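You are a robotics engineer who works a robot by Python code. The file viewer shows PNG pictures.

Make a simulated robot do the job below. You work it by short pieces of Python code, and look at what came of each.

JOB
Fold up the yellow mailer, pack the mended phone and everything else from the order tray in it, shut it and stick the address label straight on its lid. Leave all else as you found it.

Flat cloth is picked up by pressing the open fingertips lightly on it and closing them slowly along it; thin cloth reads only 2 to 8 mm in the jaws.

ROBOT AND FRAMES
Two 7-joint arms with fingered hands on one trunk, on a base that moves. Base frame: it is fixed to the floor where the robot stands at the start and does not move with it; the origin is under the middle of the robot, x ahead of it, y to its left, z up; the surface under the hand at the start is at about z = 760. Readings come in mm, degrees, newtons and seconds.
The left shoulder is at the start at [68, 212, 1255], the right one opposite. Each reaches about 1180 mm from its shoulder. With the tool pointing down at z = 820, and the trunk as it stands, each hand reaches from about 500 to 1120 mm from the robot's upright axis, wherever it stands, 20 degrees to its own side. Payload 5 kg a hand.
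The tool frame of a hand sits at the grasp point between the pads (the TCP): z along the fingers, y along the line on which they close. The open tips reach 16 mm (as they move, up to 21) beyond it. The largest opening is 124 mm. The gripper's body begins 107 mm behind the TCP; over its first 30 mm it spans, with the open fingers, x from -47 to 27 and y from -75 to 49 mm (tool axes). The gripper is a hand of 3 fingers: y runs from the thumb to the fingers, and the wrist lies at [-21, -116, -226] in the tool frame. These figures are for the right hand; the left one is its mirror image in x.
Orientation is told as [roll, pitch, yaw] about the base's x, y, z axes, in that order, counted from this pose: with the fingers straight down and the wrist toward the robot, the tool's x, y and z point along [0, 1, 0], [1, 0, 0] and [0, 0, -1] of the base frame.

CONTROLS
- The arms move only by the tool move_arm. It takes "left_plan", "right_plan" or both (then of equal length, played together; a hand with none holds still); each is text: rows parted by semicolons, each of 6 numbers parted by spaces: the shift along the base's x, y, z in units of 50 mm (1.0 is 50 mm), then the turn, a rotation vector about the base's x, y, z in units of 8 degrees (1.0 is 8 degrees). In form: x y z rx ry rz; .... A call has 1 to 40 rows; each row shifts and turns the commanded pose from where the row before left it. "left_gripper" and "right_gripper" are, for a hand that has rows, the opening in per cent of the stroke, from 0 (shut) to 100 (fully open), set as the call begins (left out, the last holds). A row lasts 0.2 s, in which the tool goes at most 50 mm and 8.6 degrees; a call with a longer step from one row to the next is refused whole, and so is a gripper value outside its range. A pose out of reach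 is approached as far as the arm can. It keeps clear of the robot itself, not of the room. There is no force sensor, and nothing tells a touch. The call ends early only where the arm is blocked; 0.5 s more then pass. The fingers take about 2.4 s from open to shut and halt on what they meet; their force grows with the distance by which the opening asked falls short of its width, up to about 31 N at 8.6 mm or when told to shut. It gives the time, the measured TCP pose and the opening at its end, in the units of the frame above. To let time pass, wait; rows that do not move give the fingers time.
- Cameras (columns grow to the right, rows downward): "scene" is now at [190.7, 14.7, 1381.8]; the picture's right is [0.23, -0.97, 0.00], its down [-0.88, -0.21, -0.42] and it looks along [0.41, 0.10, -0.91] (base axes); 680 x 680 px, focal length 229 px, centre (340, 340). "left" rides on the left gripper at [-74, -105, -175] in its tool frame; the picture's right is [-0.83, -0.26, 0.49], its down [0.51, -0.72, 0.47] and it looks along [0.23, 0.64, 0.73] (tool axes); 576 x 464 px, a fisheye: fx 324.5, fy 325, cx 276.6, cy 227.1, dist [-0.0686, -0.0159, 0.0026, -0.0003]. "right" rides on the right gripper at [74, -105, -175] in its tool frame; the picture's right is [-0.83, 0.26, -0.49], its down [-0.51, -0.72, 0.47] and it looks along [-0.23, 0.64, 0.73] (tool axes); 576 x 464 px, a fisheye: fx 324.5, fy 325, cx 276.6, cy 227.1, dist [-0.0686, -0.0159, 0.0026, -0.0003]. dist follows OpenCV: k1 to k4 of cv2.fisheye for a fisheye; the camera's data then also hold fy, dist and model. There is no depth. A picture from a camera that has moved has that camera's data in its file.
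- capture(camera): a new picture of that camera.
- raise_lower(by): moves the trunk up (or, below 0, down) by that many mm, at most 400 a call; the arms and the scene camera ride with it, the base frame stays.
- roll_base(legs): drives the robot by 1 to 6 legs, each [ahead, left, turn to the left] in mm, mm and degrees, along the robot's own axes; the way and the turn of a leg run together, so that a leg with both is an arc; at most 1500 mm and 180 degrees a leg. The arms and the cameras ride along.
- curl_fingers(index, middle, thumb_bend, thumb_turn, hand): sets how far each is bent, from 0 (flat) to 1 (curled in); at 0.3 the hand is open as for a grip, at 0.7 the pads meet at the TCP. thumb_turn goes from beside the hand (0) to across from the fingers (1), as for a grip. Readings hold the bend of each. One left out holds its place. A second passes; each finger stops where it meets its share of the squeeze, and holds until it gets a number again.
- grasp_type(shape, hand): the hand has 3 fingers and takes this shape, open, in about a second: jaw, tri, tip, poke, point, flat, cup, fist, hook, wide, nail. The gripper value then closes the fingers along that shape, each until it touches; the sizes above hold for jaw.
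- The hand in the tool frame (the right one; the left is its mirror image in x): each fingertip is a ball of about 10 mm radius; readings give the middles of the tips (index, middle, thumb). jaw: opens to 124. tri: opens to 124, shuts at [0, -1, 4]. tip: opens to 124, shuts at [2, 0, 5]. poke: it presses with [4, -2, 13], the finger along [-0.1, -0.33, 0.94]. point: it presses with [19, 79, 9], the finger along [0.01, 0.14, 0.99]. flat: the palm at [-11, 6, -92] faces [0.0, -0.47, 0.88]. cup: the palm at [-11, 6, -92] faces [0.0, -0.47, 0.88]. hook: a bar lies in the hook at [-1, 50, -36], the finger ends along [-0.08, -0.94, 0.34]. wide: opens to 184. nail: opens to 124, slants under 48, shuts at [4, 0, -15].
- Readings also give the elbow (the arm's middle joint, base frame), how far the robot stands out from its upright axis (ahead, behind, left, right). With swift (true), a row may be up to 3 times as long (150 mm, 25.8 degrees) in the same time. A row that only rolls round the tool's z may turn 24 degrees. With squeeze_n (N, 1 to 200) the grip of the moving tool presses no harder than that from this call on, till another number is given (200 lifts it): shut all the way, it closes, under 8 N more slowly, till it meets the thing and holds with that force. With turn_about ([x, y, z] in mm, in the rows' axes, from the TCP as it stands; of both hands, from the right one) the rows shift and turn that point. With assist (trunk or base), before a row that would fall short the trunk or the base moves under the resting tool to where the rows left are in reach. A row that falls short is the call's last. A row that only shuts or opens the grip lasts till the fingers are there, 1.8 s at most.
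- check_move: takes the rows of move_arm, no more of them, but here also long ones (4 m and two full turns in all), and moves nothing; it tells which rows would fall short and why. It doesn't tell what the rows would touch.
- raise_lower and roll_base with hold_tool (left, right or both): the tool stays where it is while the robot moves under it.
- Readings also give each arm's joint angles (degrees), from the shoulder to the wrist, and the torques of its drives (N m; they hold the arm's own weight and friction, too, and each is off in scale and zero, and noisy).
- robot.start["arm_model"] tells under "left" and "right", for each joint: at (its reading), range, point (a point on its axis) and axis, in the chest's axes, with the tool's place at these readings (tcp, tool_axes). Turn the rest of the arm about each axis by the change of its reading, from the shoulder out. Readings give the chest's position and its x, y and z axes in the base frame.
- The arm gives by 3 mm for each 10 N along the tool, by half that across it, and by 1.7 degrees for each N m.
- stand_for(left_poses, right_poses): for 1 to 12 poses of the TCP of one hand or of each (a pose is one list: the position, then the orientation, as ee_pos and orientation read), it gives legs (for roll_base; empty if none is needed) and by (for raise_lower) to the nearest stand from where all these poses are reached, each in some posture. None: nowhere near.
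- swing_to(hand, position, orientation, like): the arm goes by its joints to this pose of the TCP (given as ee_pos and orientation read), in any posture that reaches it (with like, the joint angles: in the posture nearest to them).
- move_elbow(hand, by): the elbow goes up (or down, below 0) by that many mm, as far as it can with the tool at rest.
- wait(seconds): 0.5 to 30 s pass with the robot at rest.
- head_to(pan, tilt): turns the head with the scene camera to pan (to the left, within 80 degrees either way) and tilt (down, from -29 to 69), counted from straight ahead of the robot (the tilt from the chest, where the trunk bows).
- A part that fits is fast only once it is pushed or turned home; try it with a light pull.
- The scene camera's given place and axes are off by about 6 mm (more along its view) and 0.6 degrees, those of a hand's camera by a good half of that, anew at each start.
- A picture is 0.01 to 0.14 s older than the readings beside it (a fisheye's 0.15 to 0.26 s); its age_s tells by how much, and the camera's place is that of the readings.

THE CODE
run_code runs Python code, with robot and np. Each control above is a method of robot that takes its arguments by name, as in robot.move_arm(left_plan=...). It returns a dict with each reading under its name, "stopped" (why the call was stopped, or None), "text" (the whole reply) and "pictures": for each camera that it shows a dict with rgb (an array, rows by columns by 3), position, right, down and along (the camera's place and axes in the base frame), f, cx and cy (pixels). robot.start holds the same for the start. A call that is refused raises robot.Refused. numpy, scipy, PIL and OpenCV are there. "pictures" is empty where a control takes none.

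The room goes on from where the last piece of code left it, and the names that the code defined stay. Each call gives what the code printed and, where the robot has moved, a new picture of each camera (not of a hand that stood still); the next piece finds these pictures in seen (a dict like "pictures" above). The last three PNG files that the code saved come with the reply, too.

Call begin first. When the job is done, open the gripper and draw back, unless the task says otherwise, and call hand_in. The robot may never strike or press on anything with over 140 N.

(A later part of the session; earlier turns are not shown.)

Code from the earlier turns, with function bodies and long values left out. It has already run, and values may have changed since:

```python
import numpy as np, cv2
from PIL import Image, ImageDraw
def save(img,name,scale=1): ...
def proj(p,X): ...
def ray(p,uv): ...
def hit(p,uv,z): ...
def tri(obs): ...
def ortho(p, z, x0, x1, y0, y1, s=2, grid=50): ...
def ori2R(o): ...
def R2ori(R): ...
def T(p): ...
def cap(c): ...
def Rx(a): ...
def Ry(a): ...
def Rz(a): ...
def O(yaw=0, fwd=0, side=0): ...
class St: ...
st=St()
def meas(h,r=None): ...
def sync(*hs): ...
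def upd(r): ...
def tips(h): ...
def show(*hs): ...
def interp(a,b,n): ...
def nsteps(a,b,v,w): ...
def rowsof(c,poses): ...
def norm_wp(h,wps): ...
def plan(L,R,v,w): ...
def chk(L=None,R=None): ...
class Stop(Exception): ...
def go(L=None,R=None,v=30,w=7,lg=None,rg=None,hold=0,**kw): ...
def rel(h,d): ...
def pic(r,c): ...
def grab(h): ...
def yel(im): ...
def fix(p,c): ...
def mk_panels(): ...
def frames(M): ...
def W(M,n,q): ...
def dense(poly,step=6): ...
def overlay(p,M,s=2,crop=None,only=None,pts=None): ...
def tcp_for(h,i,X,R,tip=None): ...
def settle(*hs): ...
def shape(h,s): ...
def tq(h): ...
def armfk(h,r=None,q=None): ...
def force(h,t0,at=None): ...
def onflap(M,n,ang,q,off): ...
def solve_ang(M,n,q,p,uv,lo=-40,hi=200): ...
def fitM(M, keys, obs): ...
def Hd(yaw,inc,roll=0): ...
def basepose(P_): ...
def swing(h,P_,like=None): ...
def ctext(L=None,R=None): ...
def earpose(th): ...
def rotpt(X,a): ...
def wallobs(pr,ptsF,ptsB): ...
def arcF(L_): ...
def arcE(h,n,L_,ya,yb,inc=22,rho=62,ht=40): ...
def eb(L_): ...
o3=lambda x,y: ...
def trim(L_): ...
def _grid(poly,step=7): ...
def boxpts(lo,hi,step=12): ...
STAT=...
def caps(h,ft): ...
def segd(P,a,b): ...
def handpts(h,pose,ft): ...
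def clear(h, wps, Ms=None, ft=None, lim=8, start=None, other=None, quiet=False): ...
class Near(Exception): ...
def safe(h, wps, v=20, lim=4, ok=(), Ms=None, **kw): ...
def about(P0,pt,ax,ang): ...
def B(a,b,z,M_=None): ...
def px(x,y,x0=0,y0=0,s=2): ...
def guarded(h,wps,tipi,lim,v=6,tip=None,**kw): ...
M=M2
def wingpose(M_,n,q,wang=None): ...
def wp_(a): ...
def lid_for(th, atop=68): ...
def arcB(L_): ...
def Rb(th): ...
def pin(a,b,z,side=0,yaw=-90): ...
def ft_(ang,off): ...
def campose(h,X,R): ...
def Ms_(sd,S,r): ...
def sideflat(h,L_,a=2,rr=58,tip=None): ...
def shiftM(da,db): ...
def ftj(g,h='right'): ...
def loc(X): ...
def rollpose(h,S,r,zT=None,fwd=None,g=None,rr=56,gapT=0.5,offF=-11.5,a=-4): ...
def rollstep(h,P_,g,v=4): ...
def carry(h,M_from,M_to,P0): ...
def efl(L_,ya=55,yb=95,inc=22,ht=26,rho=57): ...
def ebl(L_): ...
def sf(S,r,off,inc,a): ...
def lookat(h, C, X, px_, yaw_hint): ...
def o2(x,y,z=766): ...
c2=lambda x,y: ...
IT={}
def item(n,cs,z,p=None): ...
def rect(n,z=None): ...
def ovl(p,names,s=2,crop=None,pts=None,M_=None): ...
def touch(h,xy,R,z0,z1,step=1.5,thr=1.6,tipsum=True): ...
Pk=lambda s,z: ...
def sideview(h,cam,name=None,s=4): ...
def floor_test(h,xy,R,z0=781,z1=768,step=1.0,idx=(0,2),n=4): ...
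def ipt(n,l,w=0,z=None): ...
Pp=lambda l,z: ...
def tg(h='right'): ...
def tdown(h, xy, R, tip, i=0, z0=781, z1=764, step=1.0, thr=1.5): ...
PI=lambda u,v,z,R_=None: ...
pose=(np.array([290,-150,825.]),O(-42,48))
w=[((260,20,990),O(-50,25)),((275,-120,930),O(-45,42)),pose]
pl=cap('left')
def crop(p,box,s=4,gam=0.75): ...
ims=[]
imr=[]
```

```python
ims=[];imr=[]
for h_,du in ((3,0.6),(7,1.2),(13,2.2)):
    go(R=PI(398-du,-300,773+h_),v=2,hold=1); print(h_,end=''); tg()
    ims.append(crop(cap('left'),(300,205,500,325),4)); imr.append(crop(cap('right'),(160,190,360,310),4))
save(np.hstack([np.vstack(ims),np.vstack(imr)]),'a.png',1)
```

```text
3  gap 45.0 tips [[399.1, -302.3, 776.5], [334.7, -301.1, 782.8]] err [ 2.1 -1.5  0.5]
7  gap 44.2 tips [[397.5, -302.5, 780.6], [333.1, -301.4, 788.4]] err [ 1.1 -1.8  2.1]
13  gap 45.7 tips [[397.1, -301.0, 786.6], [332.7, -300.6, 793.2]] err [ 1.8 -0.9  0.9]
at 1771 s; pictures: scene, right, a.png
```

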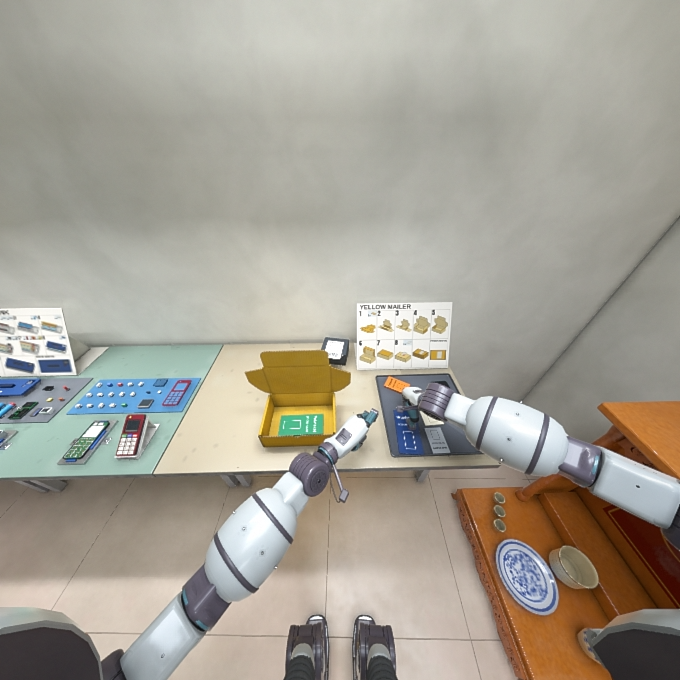

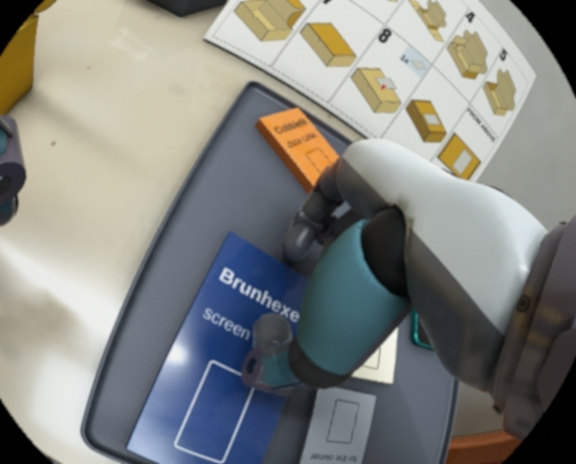

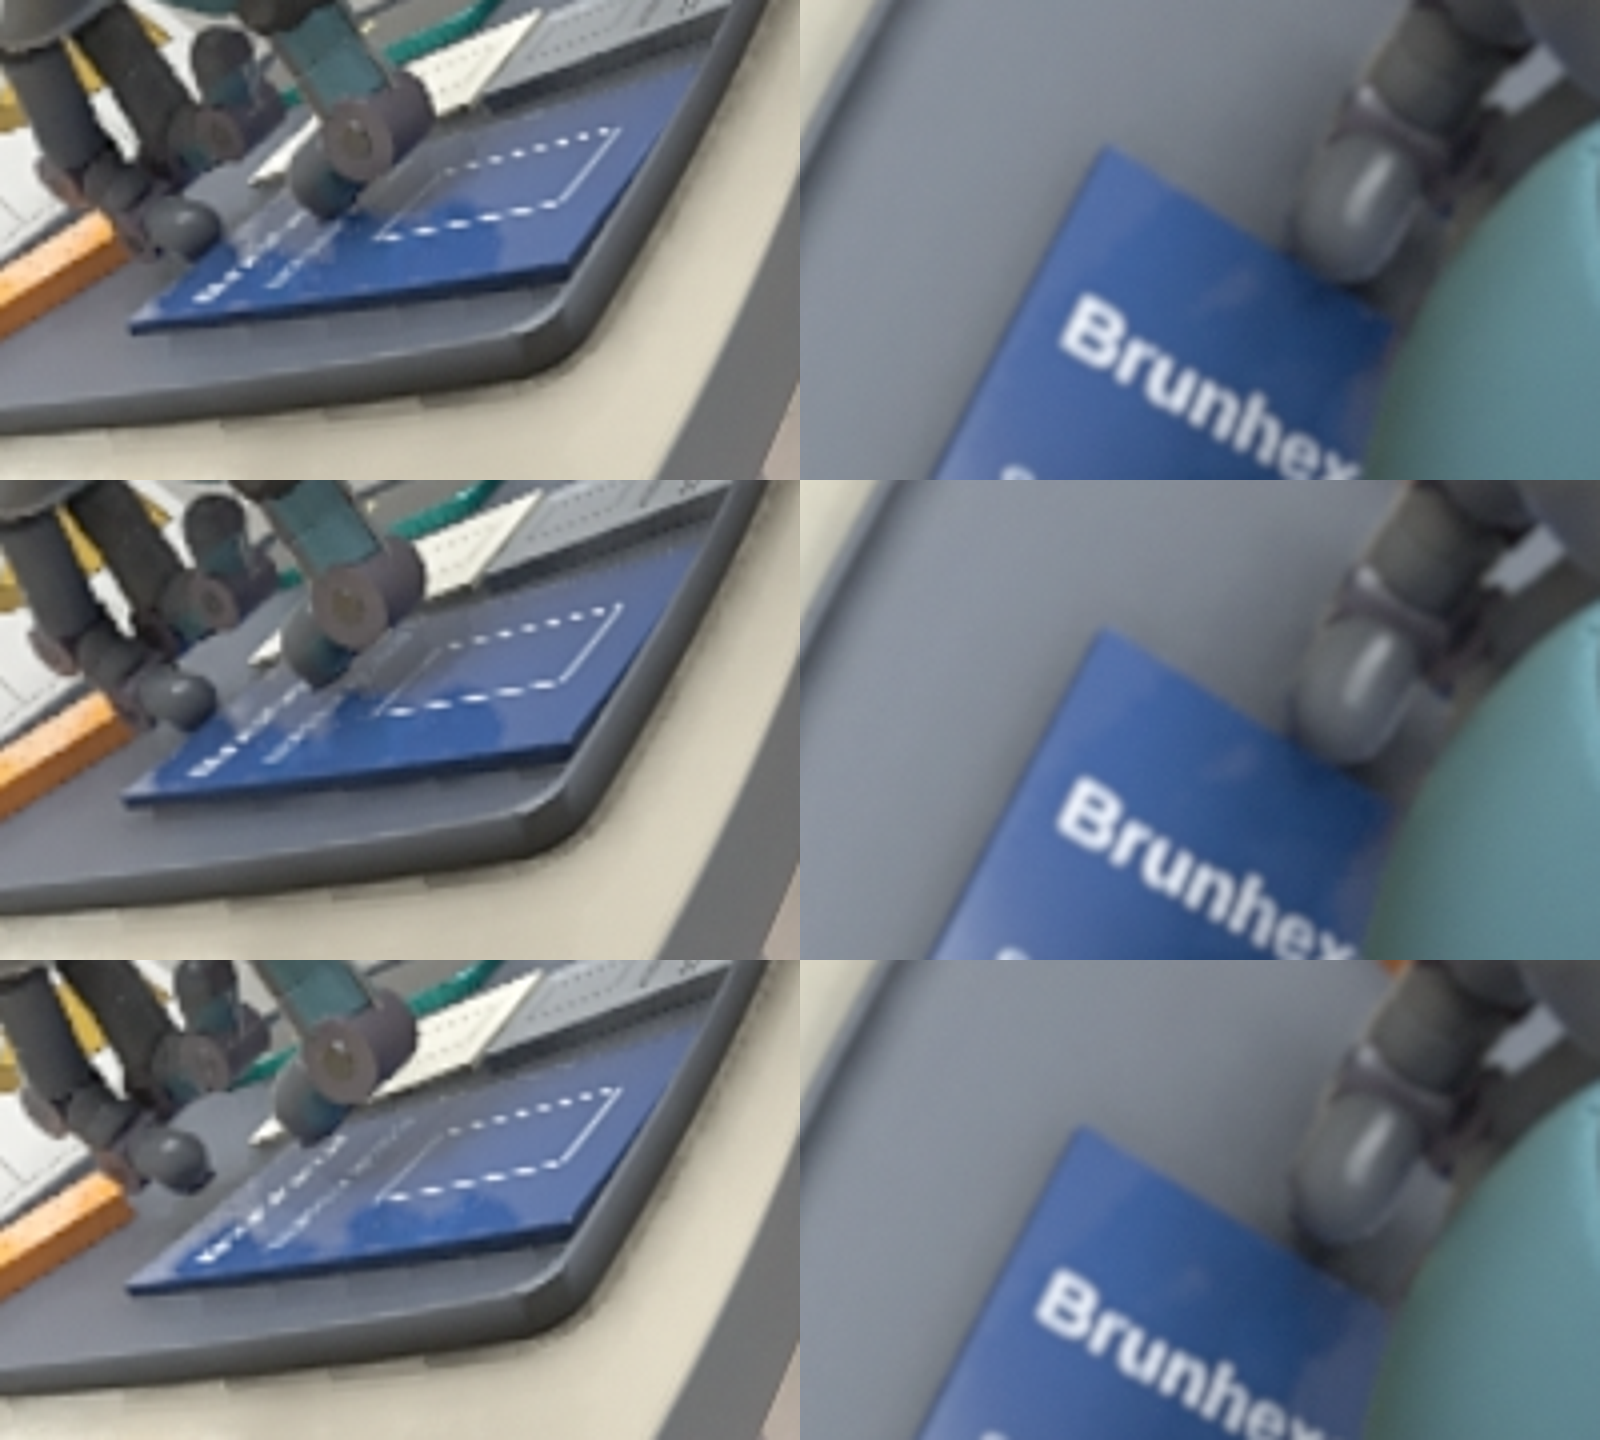

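```python
safe('right',[PI(400,-300,830),((400,-400,900),O(30,0))],v=15,lim=4,ok=('tray',))
NG={}
for g in (52,50,48,46,44,42,40,38):
    go(R=rel('right',[0,0,0]),rg=g,hold=6); NG[g]=np.array(st.r['right_fingertips'])[[0,2]]; print(g,NG[g].tolist(),st.r['right_finger_gap'])
pr=cap('right'); save(ovl(pr,IT,s=2),'a.png',1)
ps=cap('scene'); save(np.array(ortho(ps,769,200,620,-580,-180,2.5)),'b.png',1)
save(np.array(ortho(pr,768,200,620,-580,-180,2.5)),'c.png',1)
```

```text
52 [[-0.2, 41.9, -1.3], [-0.3, -43.4, -2.2]] 64.2
50 [[1.5, 39.7, -3.3], [1.1, -41.6, -4.3]] 61.6
48 [[1.3, 38.7, -4.9], [1.3, -41.1, -6.7]] 59.2
46 [[1.2, 38.1, -6.9], [1.8, -39.4, -9.5]] 56.7
44 [[2.1, 37.2, -8.7], [1.0, -38.1, -11.0]] 54.6
42 [[2.8, 35.9, -11.9], [1.7, -36.8, -13.0]] 51.4
40 [[2.9, 35.6, -13.4], [1.7, -34.5, -14.6]] 50.1
38 [[2.5, 32.9, -15.4], [2.0, -33.4, -16.8]] 47.5
at 1788 s; pictures: scene, right, a.png, b.png, c.png
```

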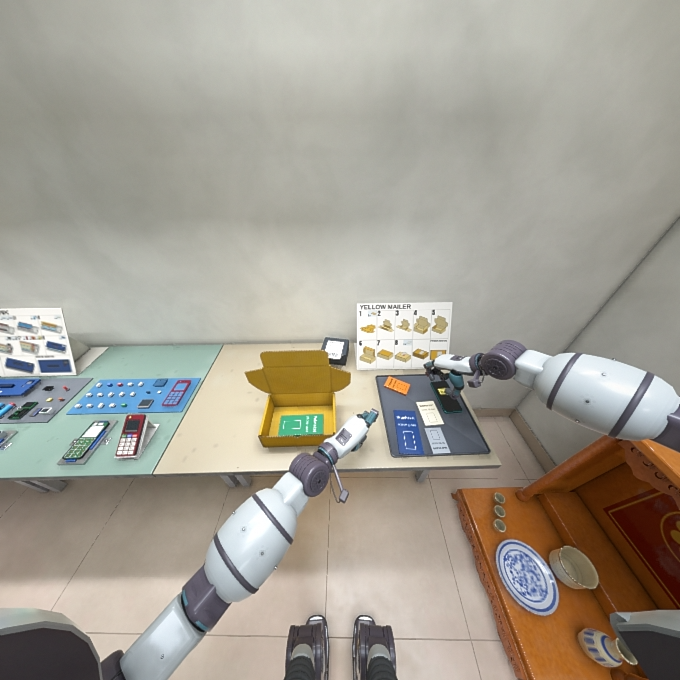

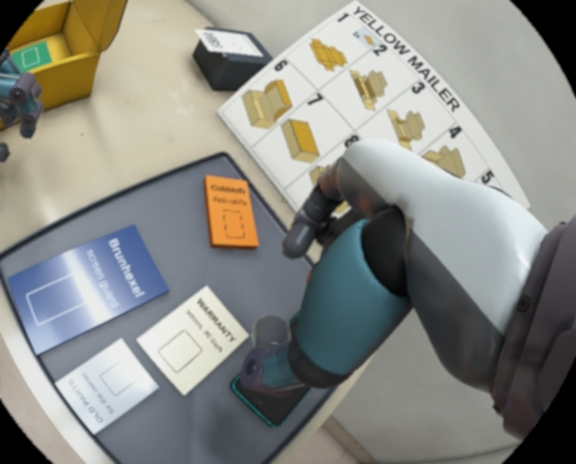

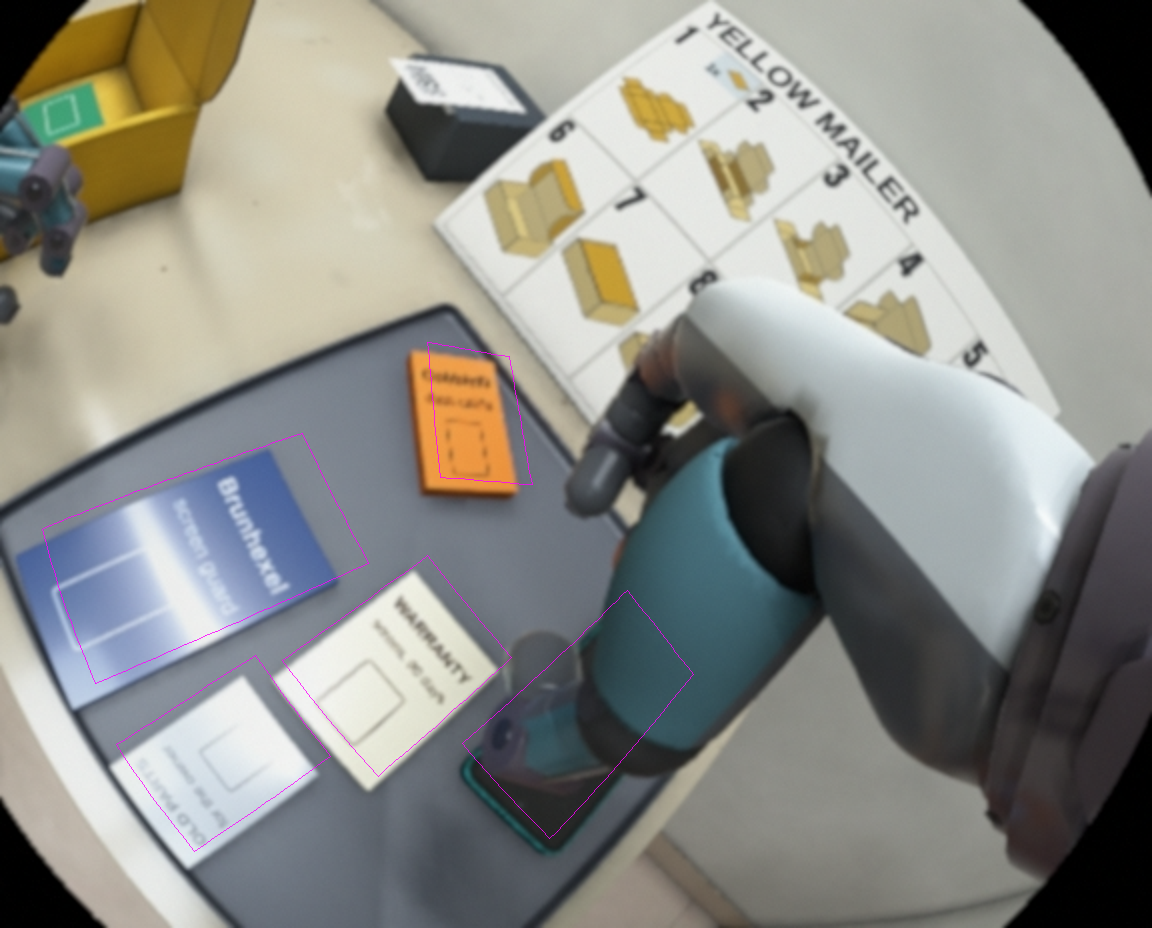

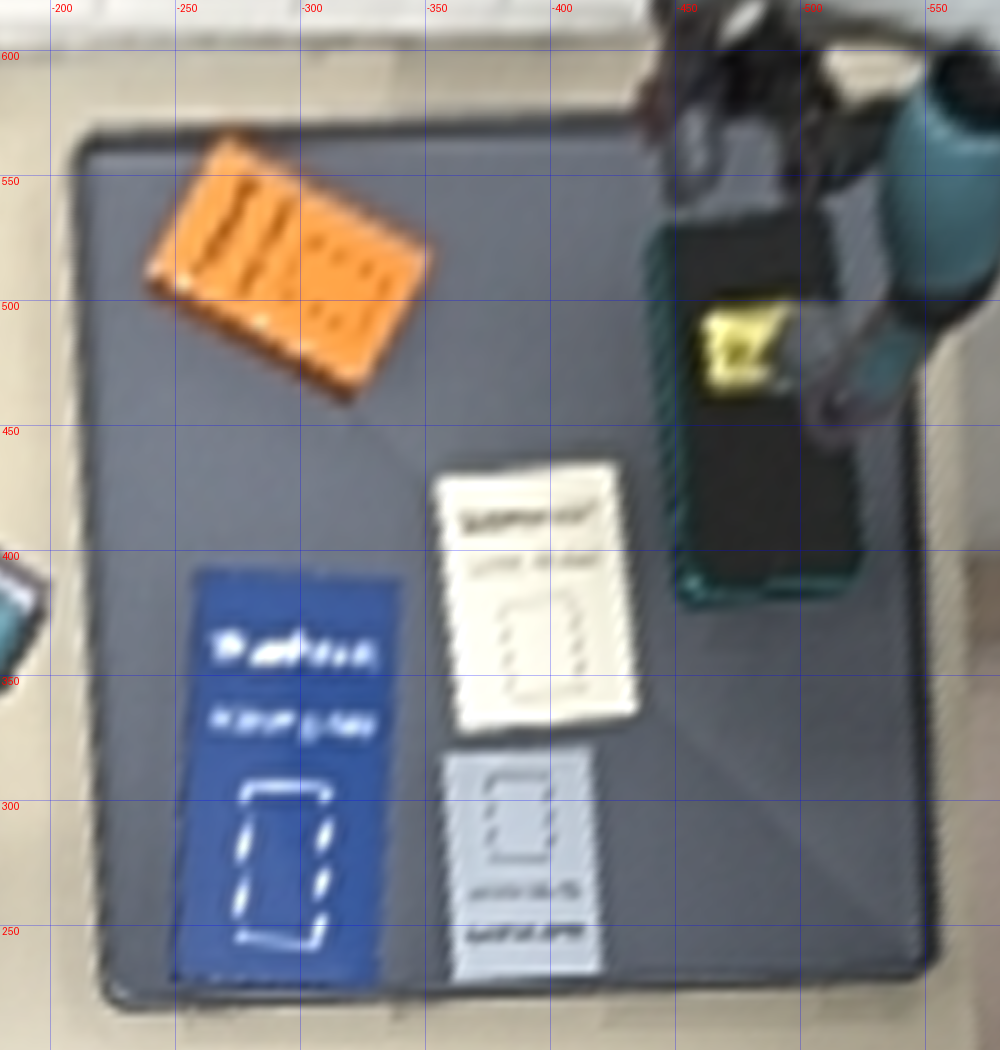

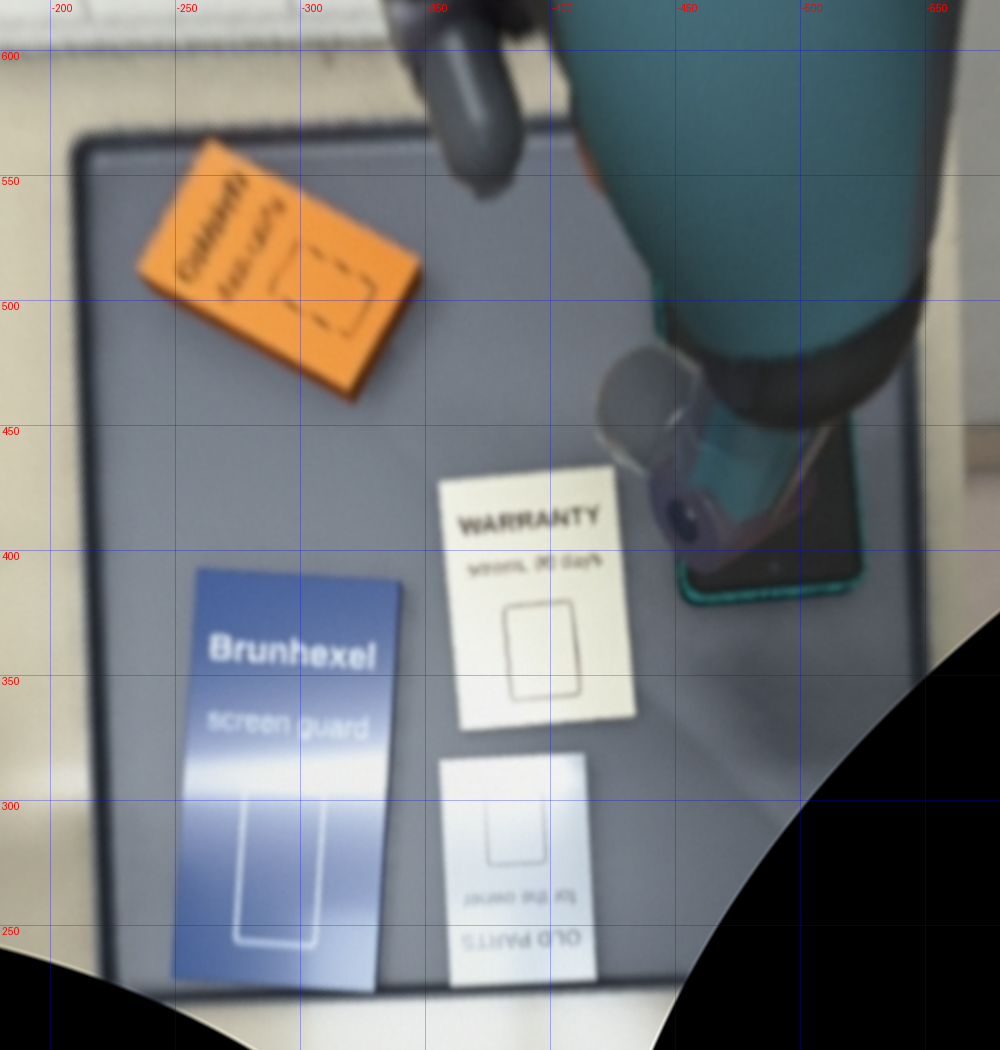

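```python
from scipy.ndimage import map_coordinates, gaussian_filter
def fit_item(n,p,rng=6,arng=5,z=None,apply=True,off=1.8):
    it=IT[n]; z=z or it['z']; L,Wd=it['L']/2,it['W']/2; img=gaussian_filter(p['rgb'].astype(float),(0.6,0.6,0))
    e=[];nn=[]
    for s in (1,-1):
        for t in np.linspace(-L+10,L-10,14): e.append((t,s*Wd)); nn.append((0,s))
        for t in np.linspace(-Wd+10,Wd-10,10): e.append((s*L,t)); nn.append((s,0))
    e=np.array(e); nn=np.array(nn,float)
    def sc(x):
        a=np.radians(x[2]); Q=np.array([[np.cos(a),-np.sin(a)],[np.sin(a),np.cos(a)]]); o=[]
        for k in (-off,off):
            uv=proj(p,np.c_[(e+k*nn)@Q.T+x[:2],np.full(len(e),z)]); o.append(np.stack([map_coordinates(img[...,c],[uv[:,1],uv[:,0]],order=1,mode='nearest') for c in range(3)],1))
        return np.sqrt(np.linalg.norm(o[0]-o[1],axis=1)+4).mean()
    x0=np.r_[it['c'],it['ang']]; best=max(((sc(x0+d),tuple(d)) for d in np.array(np.meshgrid(np.arange(-rng,rng+.1,2),np.arange(-rng,rng+.1,2),np.arange(-arng,arng+.1,1.67))).reshape(3,-1).T))
    from scipy.optimize import minimize
    x1=x0+best[1]; r=minimize(lambda x:-sc(x),x1,method='Nelder-Mead',options=dict(initial_simplex=np.vstack([x1,x1+np.eye(3)*0.8]),xatol=0.05,fatol=1e-3))
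    print(n,'->',r.x.round(1),'shift',(r.x-x0).round(1),'score',round(-r.fun,2))
    if apply: it['c']=r.x[:2]; it['ang']=float(r.x[2])
    return r.x
def setit(n,u,v,ang): IT[n]['c']=np.array([u,v],float); IT[n]['ang']=ang
setit('guard',308.4,-294.6,-3.6); setit('warr',380.7,-394.7,5.2); setit('bag',271.9,-387.1,3.2); setit('cable',510,-293.5,60.5); setit('phone',457,-483,4.5)
for n in ('guard','warr','bag','cable'): fit_item(n,pr,rng=2,arng=1.7)
fit_item('phone',ps,rng=4,apply=False)
STAT['tray']=boxpts((215,-556,765),(578,-205,774),20)
yaw=90+IT['bag']['ang']; R=O(yaw,1.2)
def Pn(xy,z,g,R_=None):
    R_=R if R_ is None else R_
    return (np.r_[xy,z]-R_@NG[g].mean(0),R_)
w=[((340,-400,870),O(70,0)),Pn(IT['bag']['c'],815,50)]
safe('right',w,v=20,lim=10,rg=50); go(R=Pn(IT['bag']['c'],790,50),v=8,hold=1); show('right')
pr=cap('right'); fit_item('bag',pr,rng=2,arng=1.7,apply=False); save(ovl(pr,IT,s=3,crop=(0,100,400,464),pts=list(tips('right'))),'a.png',1)
```

```text
guard -> [ 308.2 -293.4   -3.4] shift [-0.2  1.2  0.2] score 8.8
warr -> [ 381.4 -394.6    4.9] shift [ 0.7  0.1 -0.3] score 12.54
bag -> [ 272.5 -386.8    2.8] shift [ 0.6  0.3 -0.4] score 12.85
cable -> [ 510.1 -293.    60.7] shift [0.1 0.5 0.2] score 10.11
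phone -> [ 459.  -482.1    6.2] shift [2.  0.9 1.7] score 4.96
right pos [ 274.8 -385.   786.3] err [1.1 0.8 0.1] rerr [ 0.1 -0.4 -0.1] gap 61.2 tips [[272.4, -344.8, 790.3], [287.7, -389.6, 843.6], [275.9, -425.7, 791.2]] q [46.8, 63.5, -67.7, 93.3, 108.0, -55.3, -83.6] elb [ -63.7 -676.1 1196.7]
bag -> [ 273.9 -386.6    3. ] shift [1.5 0.3 0.1] score 9.15
at 1792 s; pictures: scene, right, a.png
```

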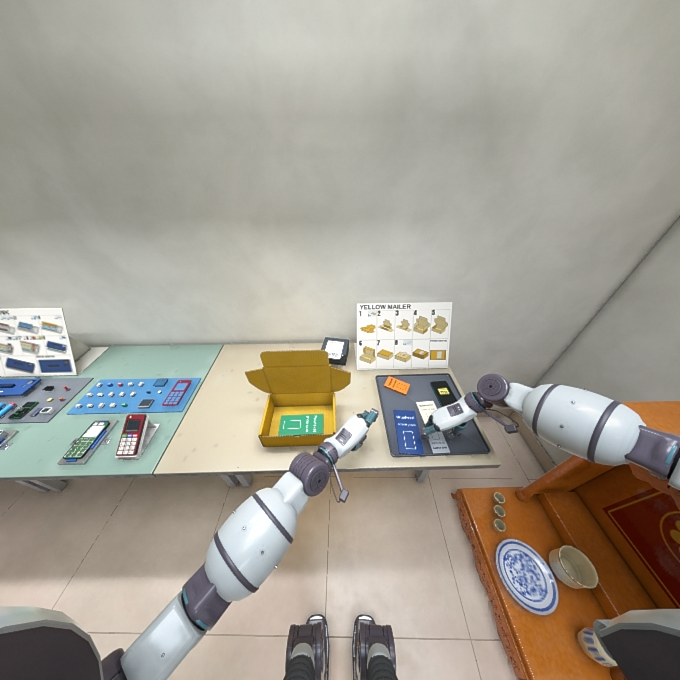

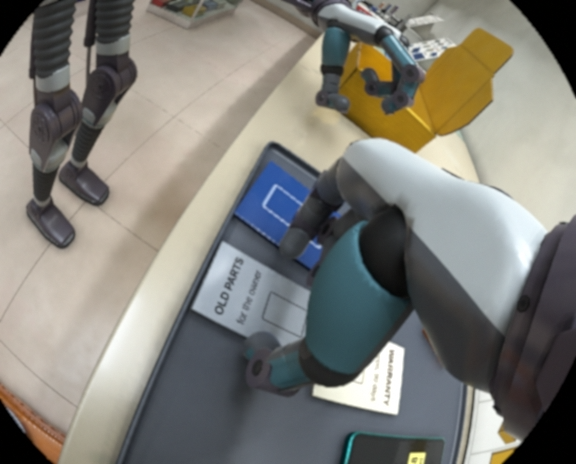

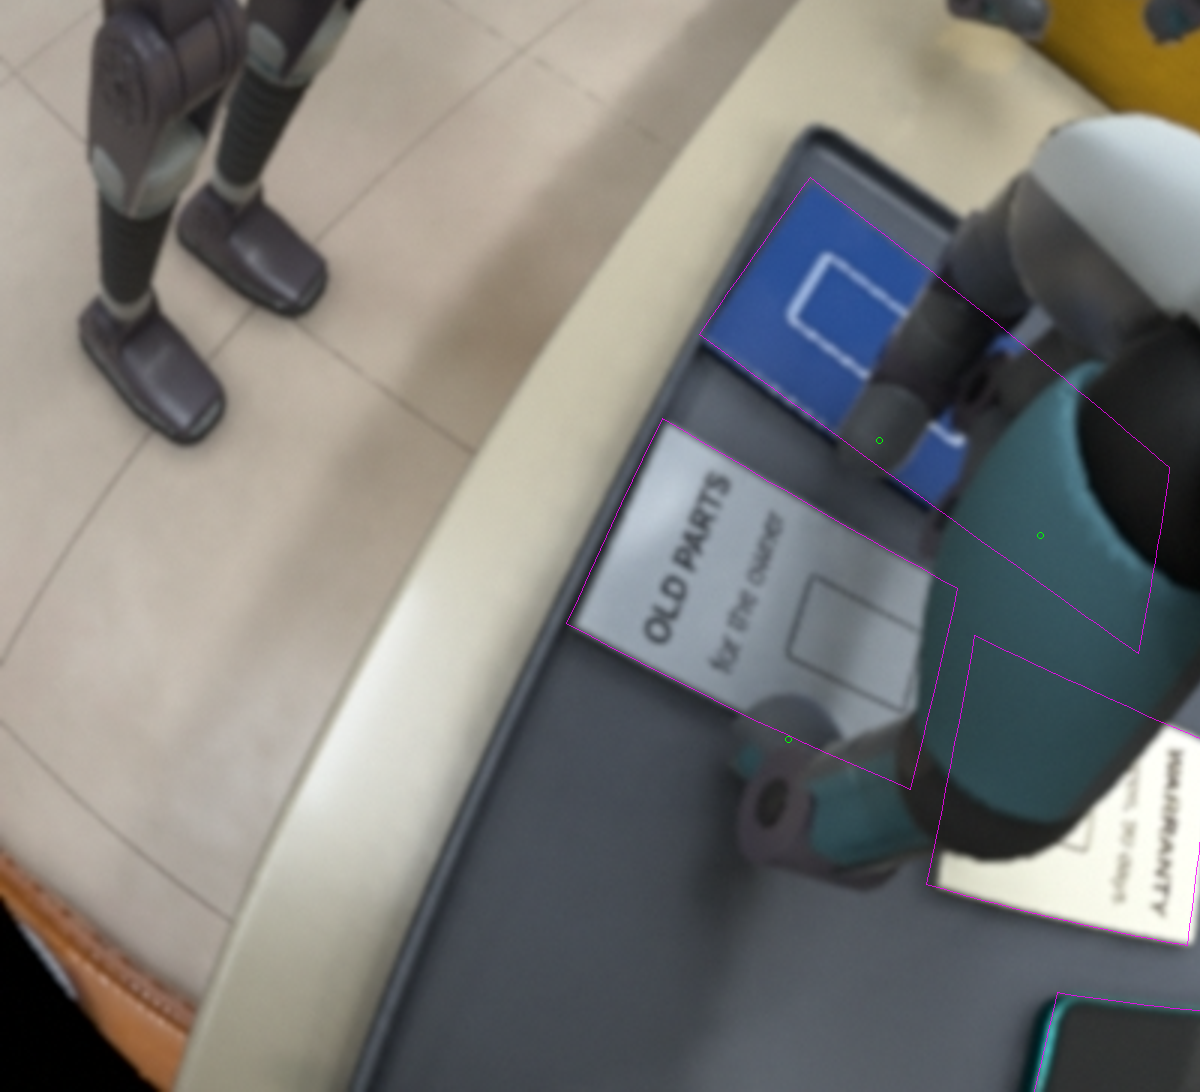

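```python
for g in (47,45,43,41,39): NG[g]=(NG[g+1]+NG[g-1])/2
xy=IT['bag']['c']+[-0.5,-1]
go(R=Pn(xy,784,47),rg=47,v=4,hold=2); tg()
for z in (779,777,775.5,774,772.5):
    go(R=Pn(xy,z,47),v=3); print(z,end=''); tg()
for g in (44,41):
    go(R=Pn(xy,772.5,g),rg=g,v=1.5,hold=1,squeeze_n=6); print('g',g,end=''); tg()
save(np.hstack([crop(cap('left'),(340,165,540,325),4),crop(cap('right'),(170,220,370,380),4)]),'a.png',1)
```

```text
gap 57.3 tips [[271.2, -348.4, 785.1], [274.1, -426.0, 785.8]] err [0.8 0.4 1.2]
779  gap 58.3 tips [[271.1, -348.3, 780.1], [275.0, -426.5, 780.2]] err [ 0.4 -0.3  1.2]
777  gap 58.3 tips [[270.6, -348.0, 777.8], [274.6, -426.2, 777.9]] err [-0.   0.1  0.9]
775.5  gap 58.3 tips [[271.2, -347.8, 776.5], [275.2, -426.1, 776.6]] err [0.6 0.2 1.1]
774  gap 58.3 tips [[271.3, -348.0, 776.1], [275.3, -426.2, 776.3]] err [0.6 0.1 2.3]
772.5  gap 58.2 tips [[271.4, -347.5, 775.9], [274.6, -425.1, 776.9]] err [0.8 0.5 3.7]
g 44  gap 55.1 tips [[269.9, -351.6, 774.7], [273.1, -423.7, 776.6]] err [0.2 0.9 3.4]
g 41  gap 54.2 tips [[270.7, -352.7, 774.4], [274.4, -424.6, 776.2]] err [0.3 0.7 5.3]
at 1799 s; pictures: scene, right, a.png
```

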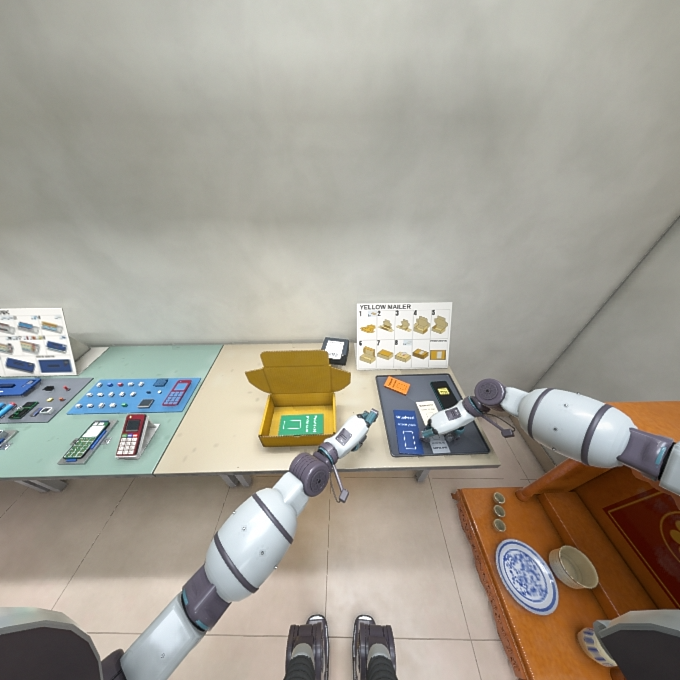

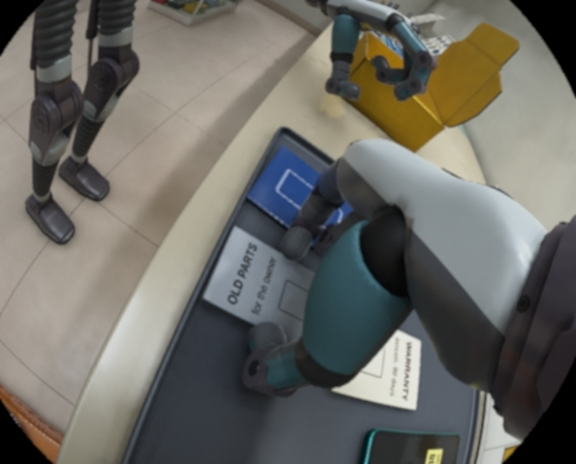

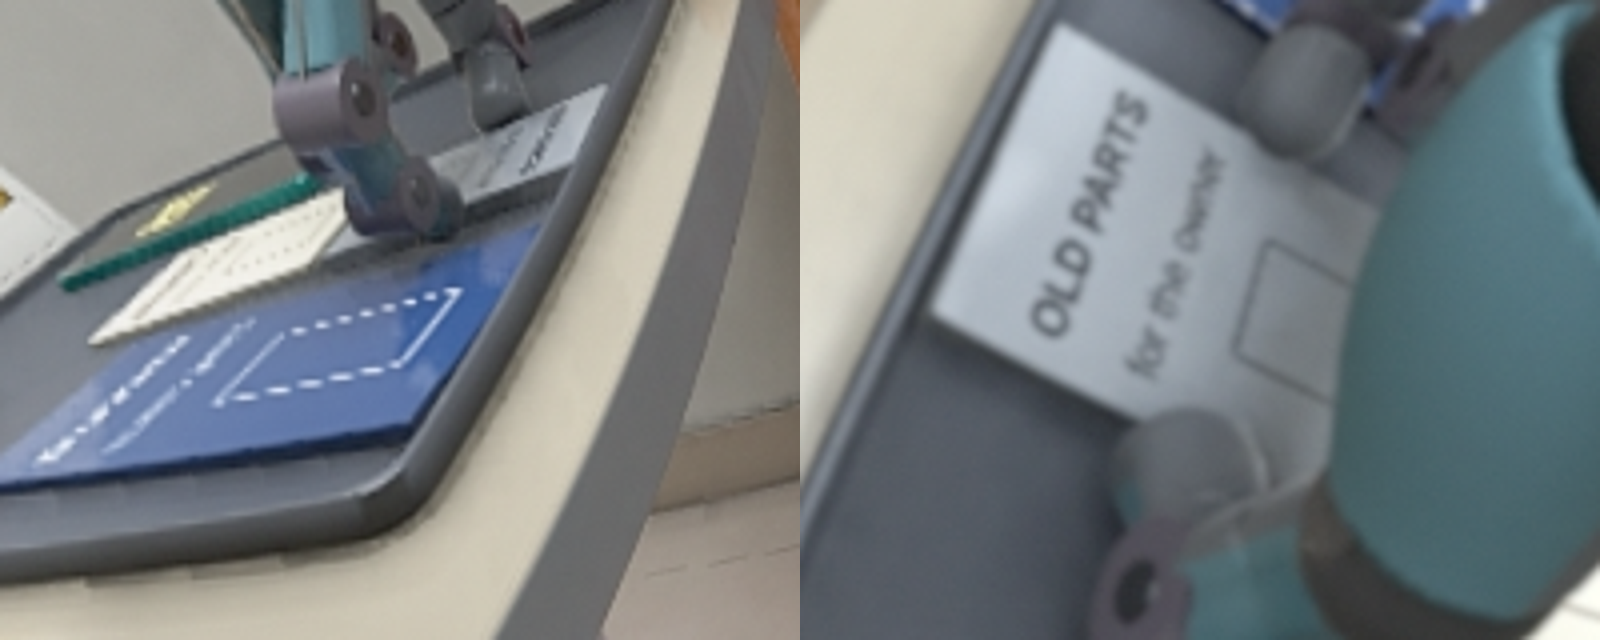

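```python
go(R=rel('right',[0,0,1]),rg=30,hold=2,squeeze_n=6); tg()
ims=[]
for dz in (4,4,5):
    go(R=rel('right',[0,0,dz]),v=2,hold=1); tg()
    ims.append(np.hstack([crop(cap('left'),(340,165,540,285),4),crop(cap('right'),(170,220,370,340),4)]))
save(np.vstack(ims),'a.png',1)
```

```text
gap 54.2 tips [[270.7, -352.8, 774.5], [274.4, -424.8, 776.3]] err [0.3 0.5 4.4]
  gap 54.1 tips [[270.5, -353.6, 776.9], [273.9, -424.7, 779.0]] err [ 0.1 -0.2  2.8]
  gap 53.0 tips [[270.9, -353.8, 780.6], [274.0, -423.6, 781.2]] err [ 0.2 -0.4  1.6]
  gap 52.8 tips [[271.9, -354.7, 785.2], [273.4, -424.2, 787.1]] err [ 1.2 -1.2  1.2]
at 1802 s; pictures: scene, right, a.png
```

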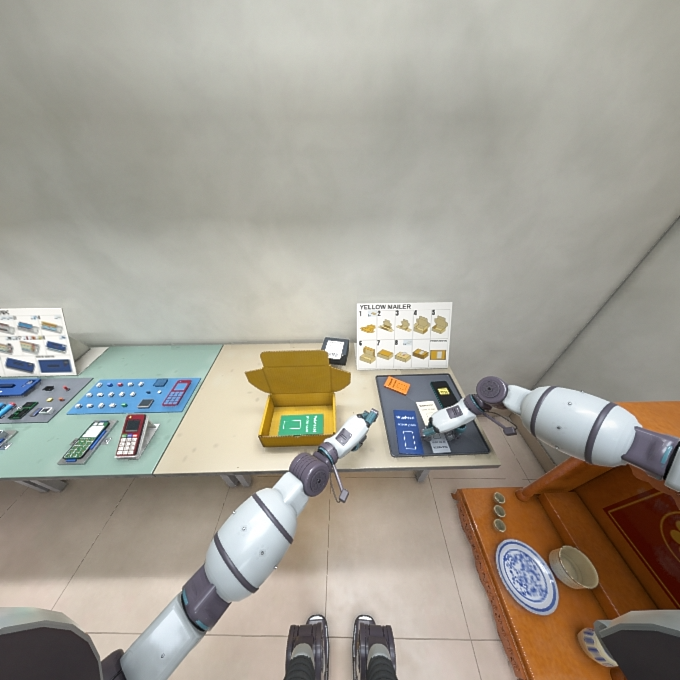

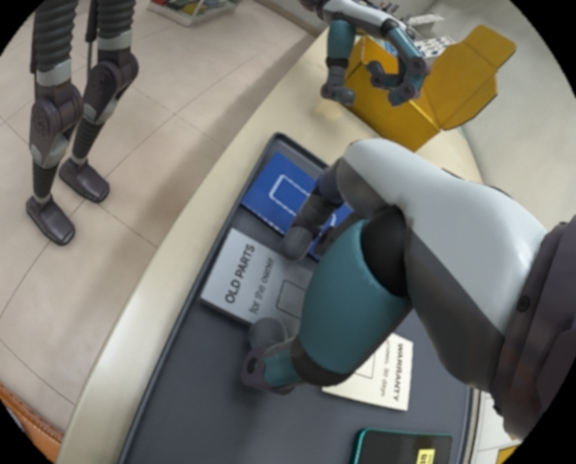

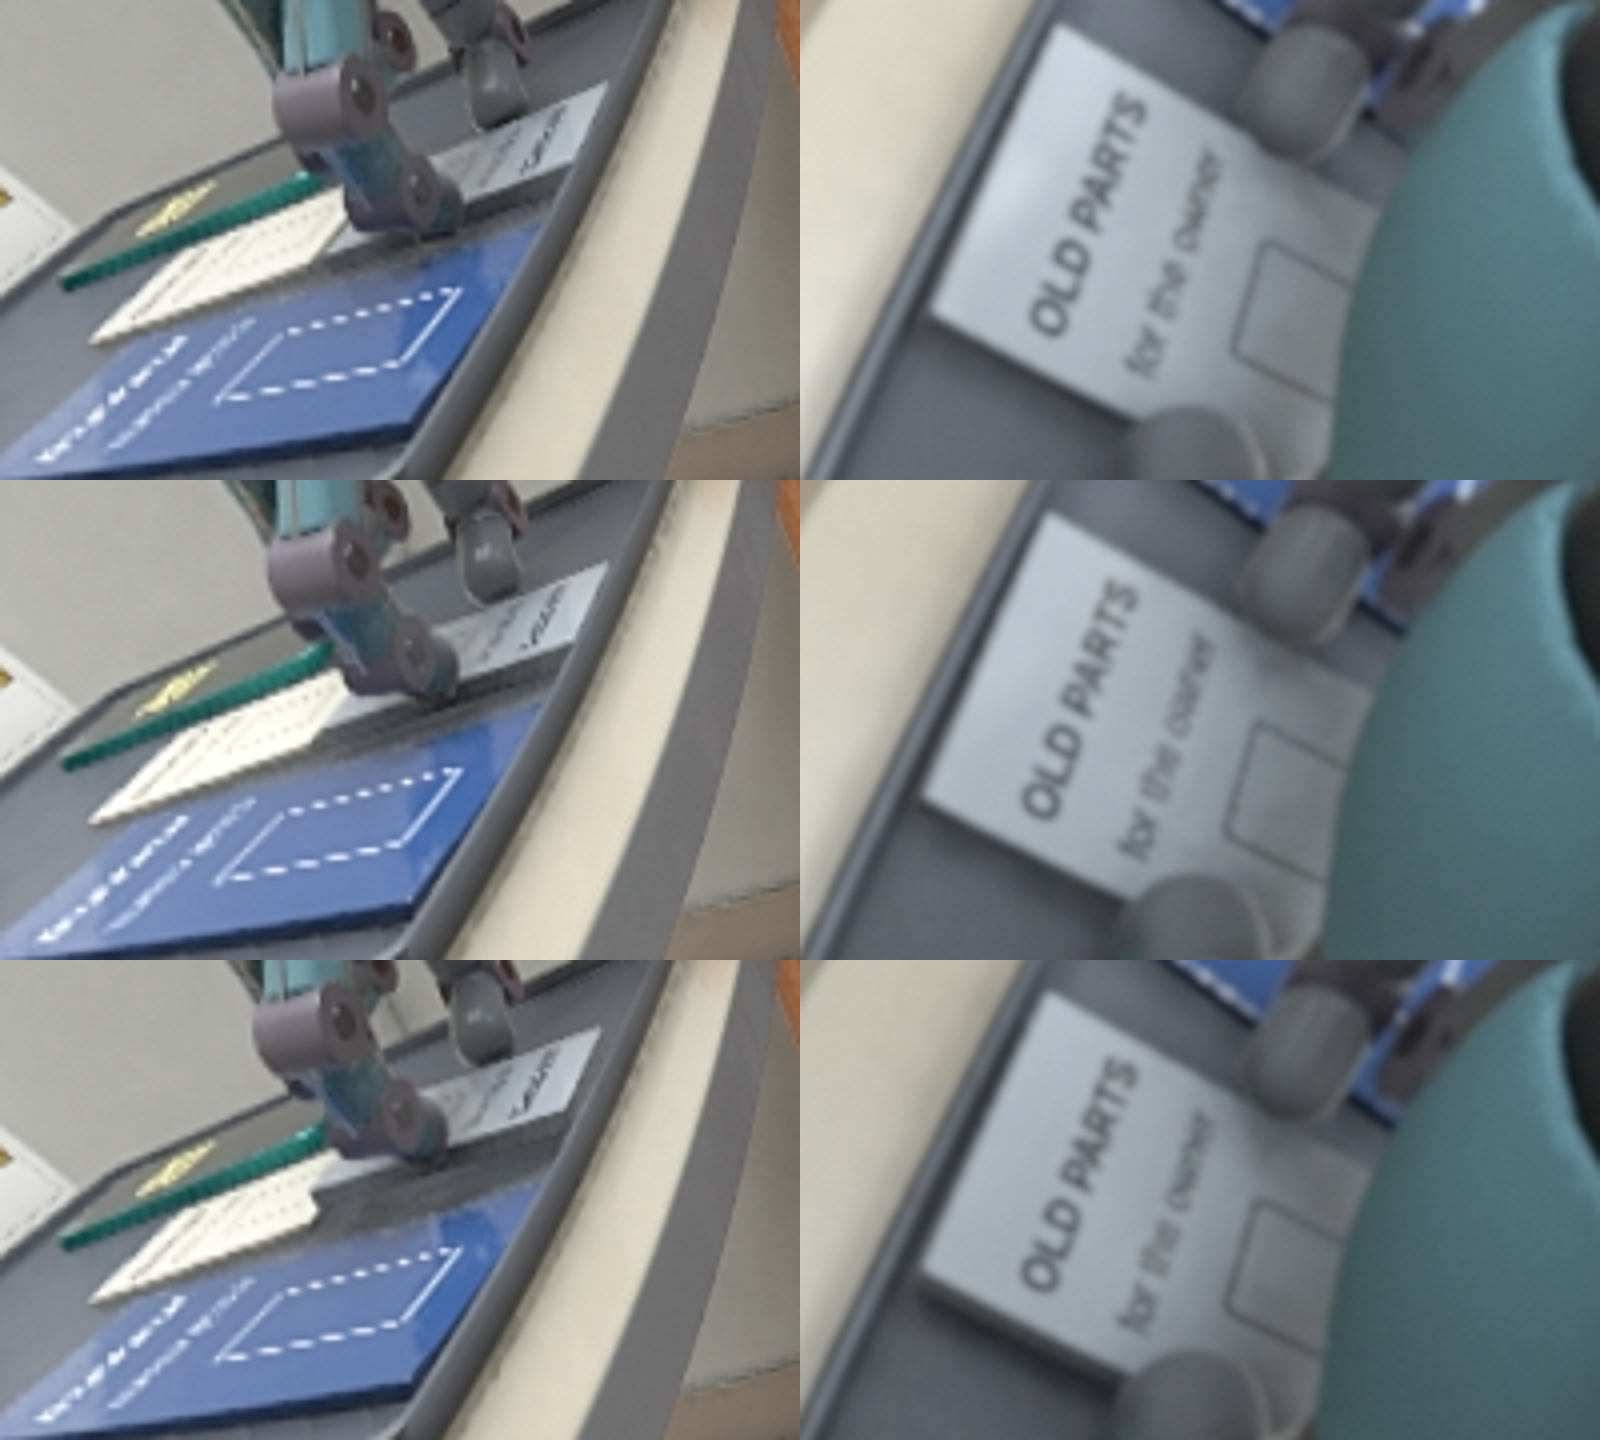

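```python
safe('left',[((275,-120,930),O(-45,42)),((250,60,990),O(-50,25)),((250,290,960),O(-55,20))],v=30,lim=12)
tg(); go(R=[rel('right',[12,0,3]),rel('right',[0,-15,3]),rel('right',[12,0,3]),rel('right',[5,0,5])],v=15,hold=2); tg()
save(crop(cap('right'),(150,170,400,420),4),'a.png',1)
pl=cap('left'); save(ovl(pl,[],s=2,M_=M),'b.png',1)
```

```text
gap 52.4 tips [[271.0, -354.6, 784.3], [273.6, -423.9, 787.2]] err [ 1.4 -0.9  1.3]
  gap 52.4 tips [[276.2, -354.2, 788.8], [281.0, -423.4, 791.5]] err [ 1.6 -0.6  0.8]
at 1809 s; pictures: scene, right, left, a.png, b.png
```

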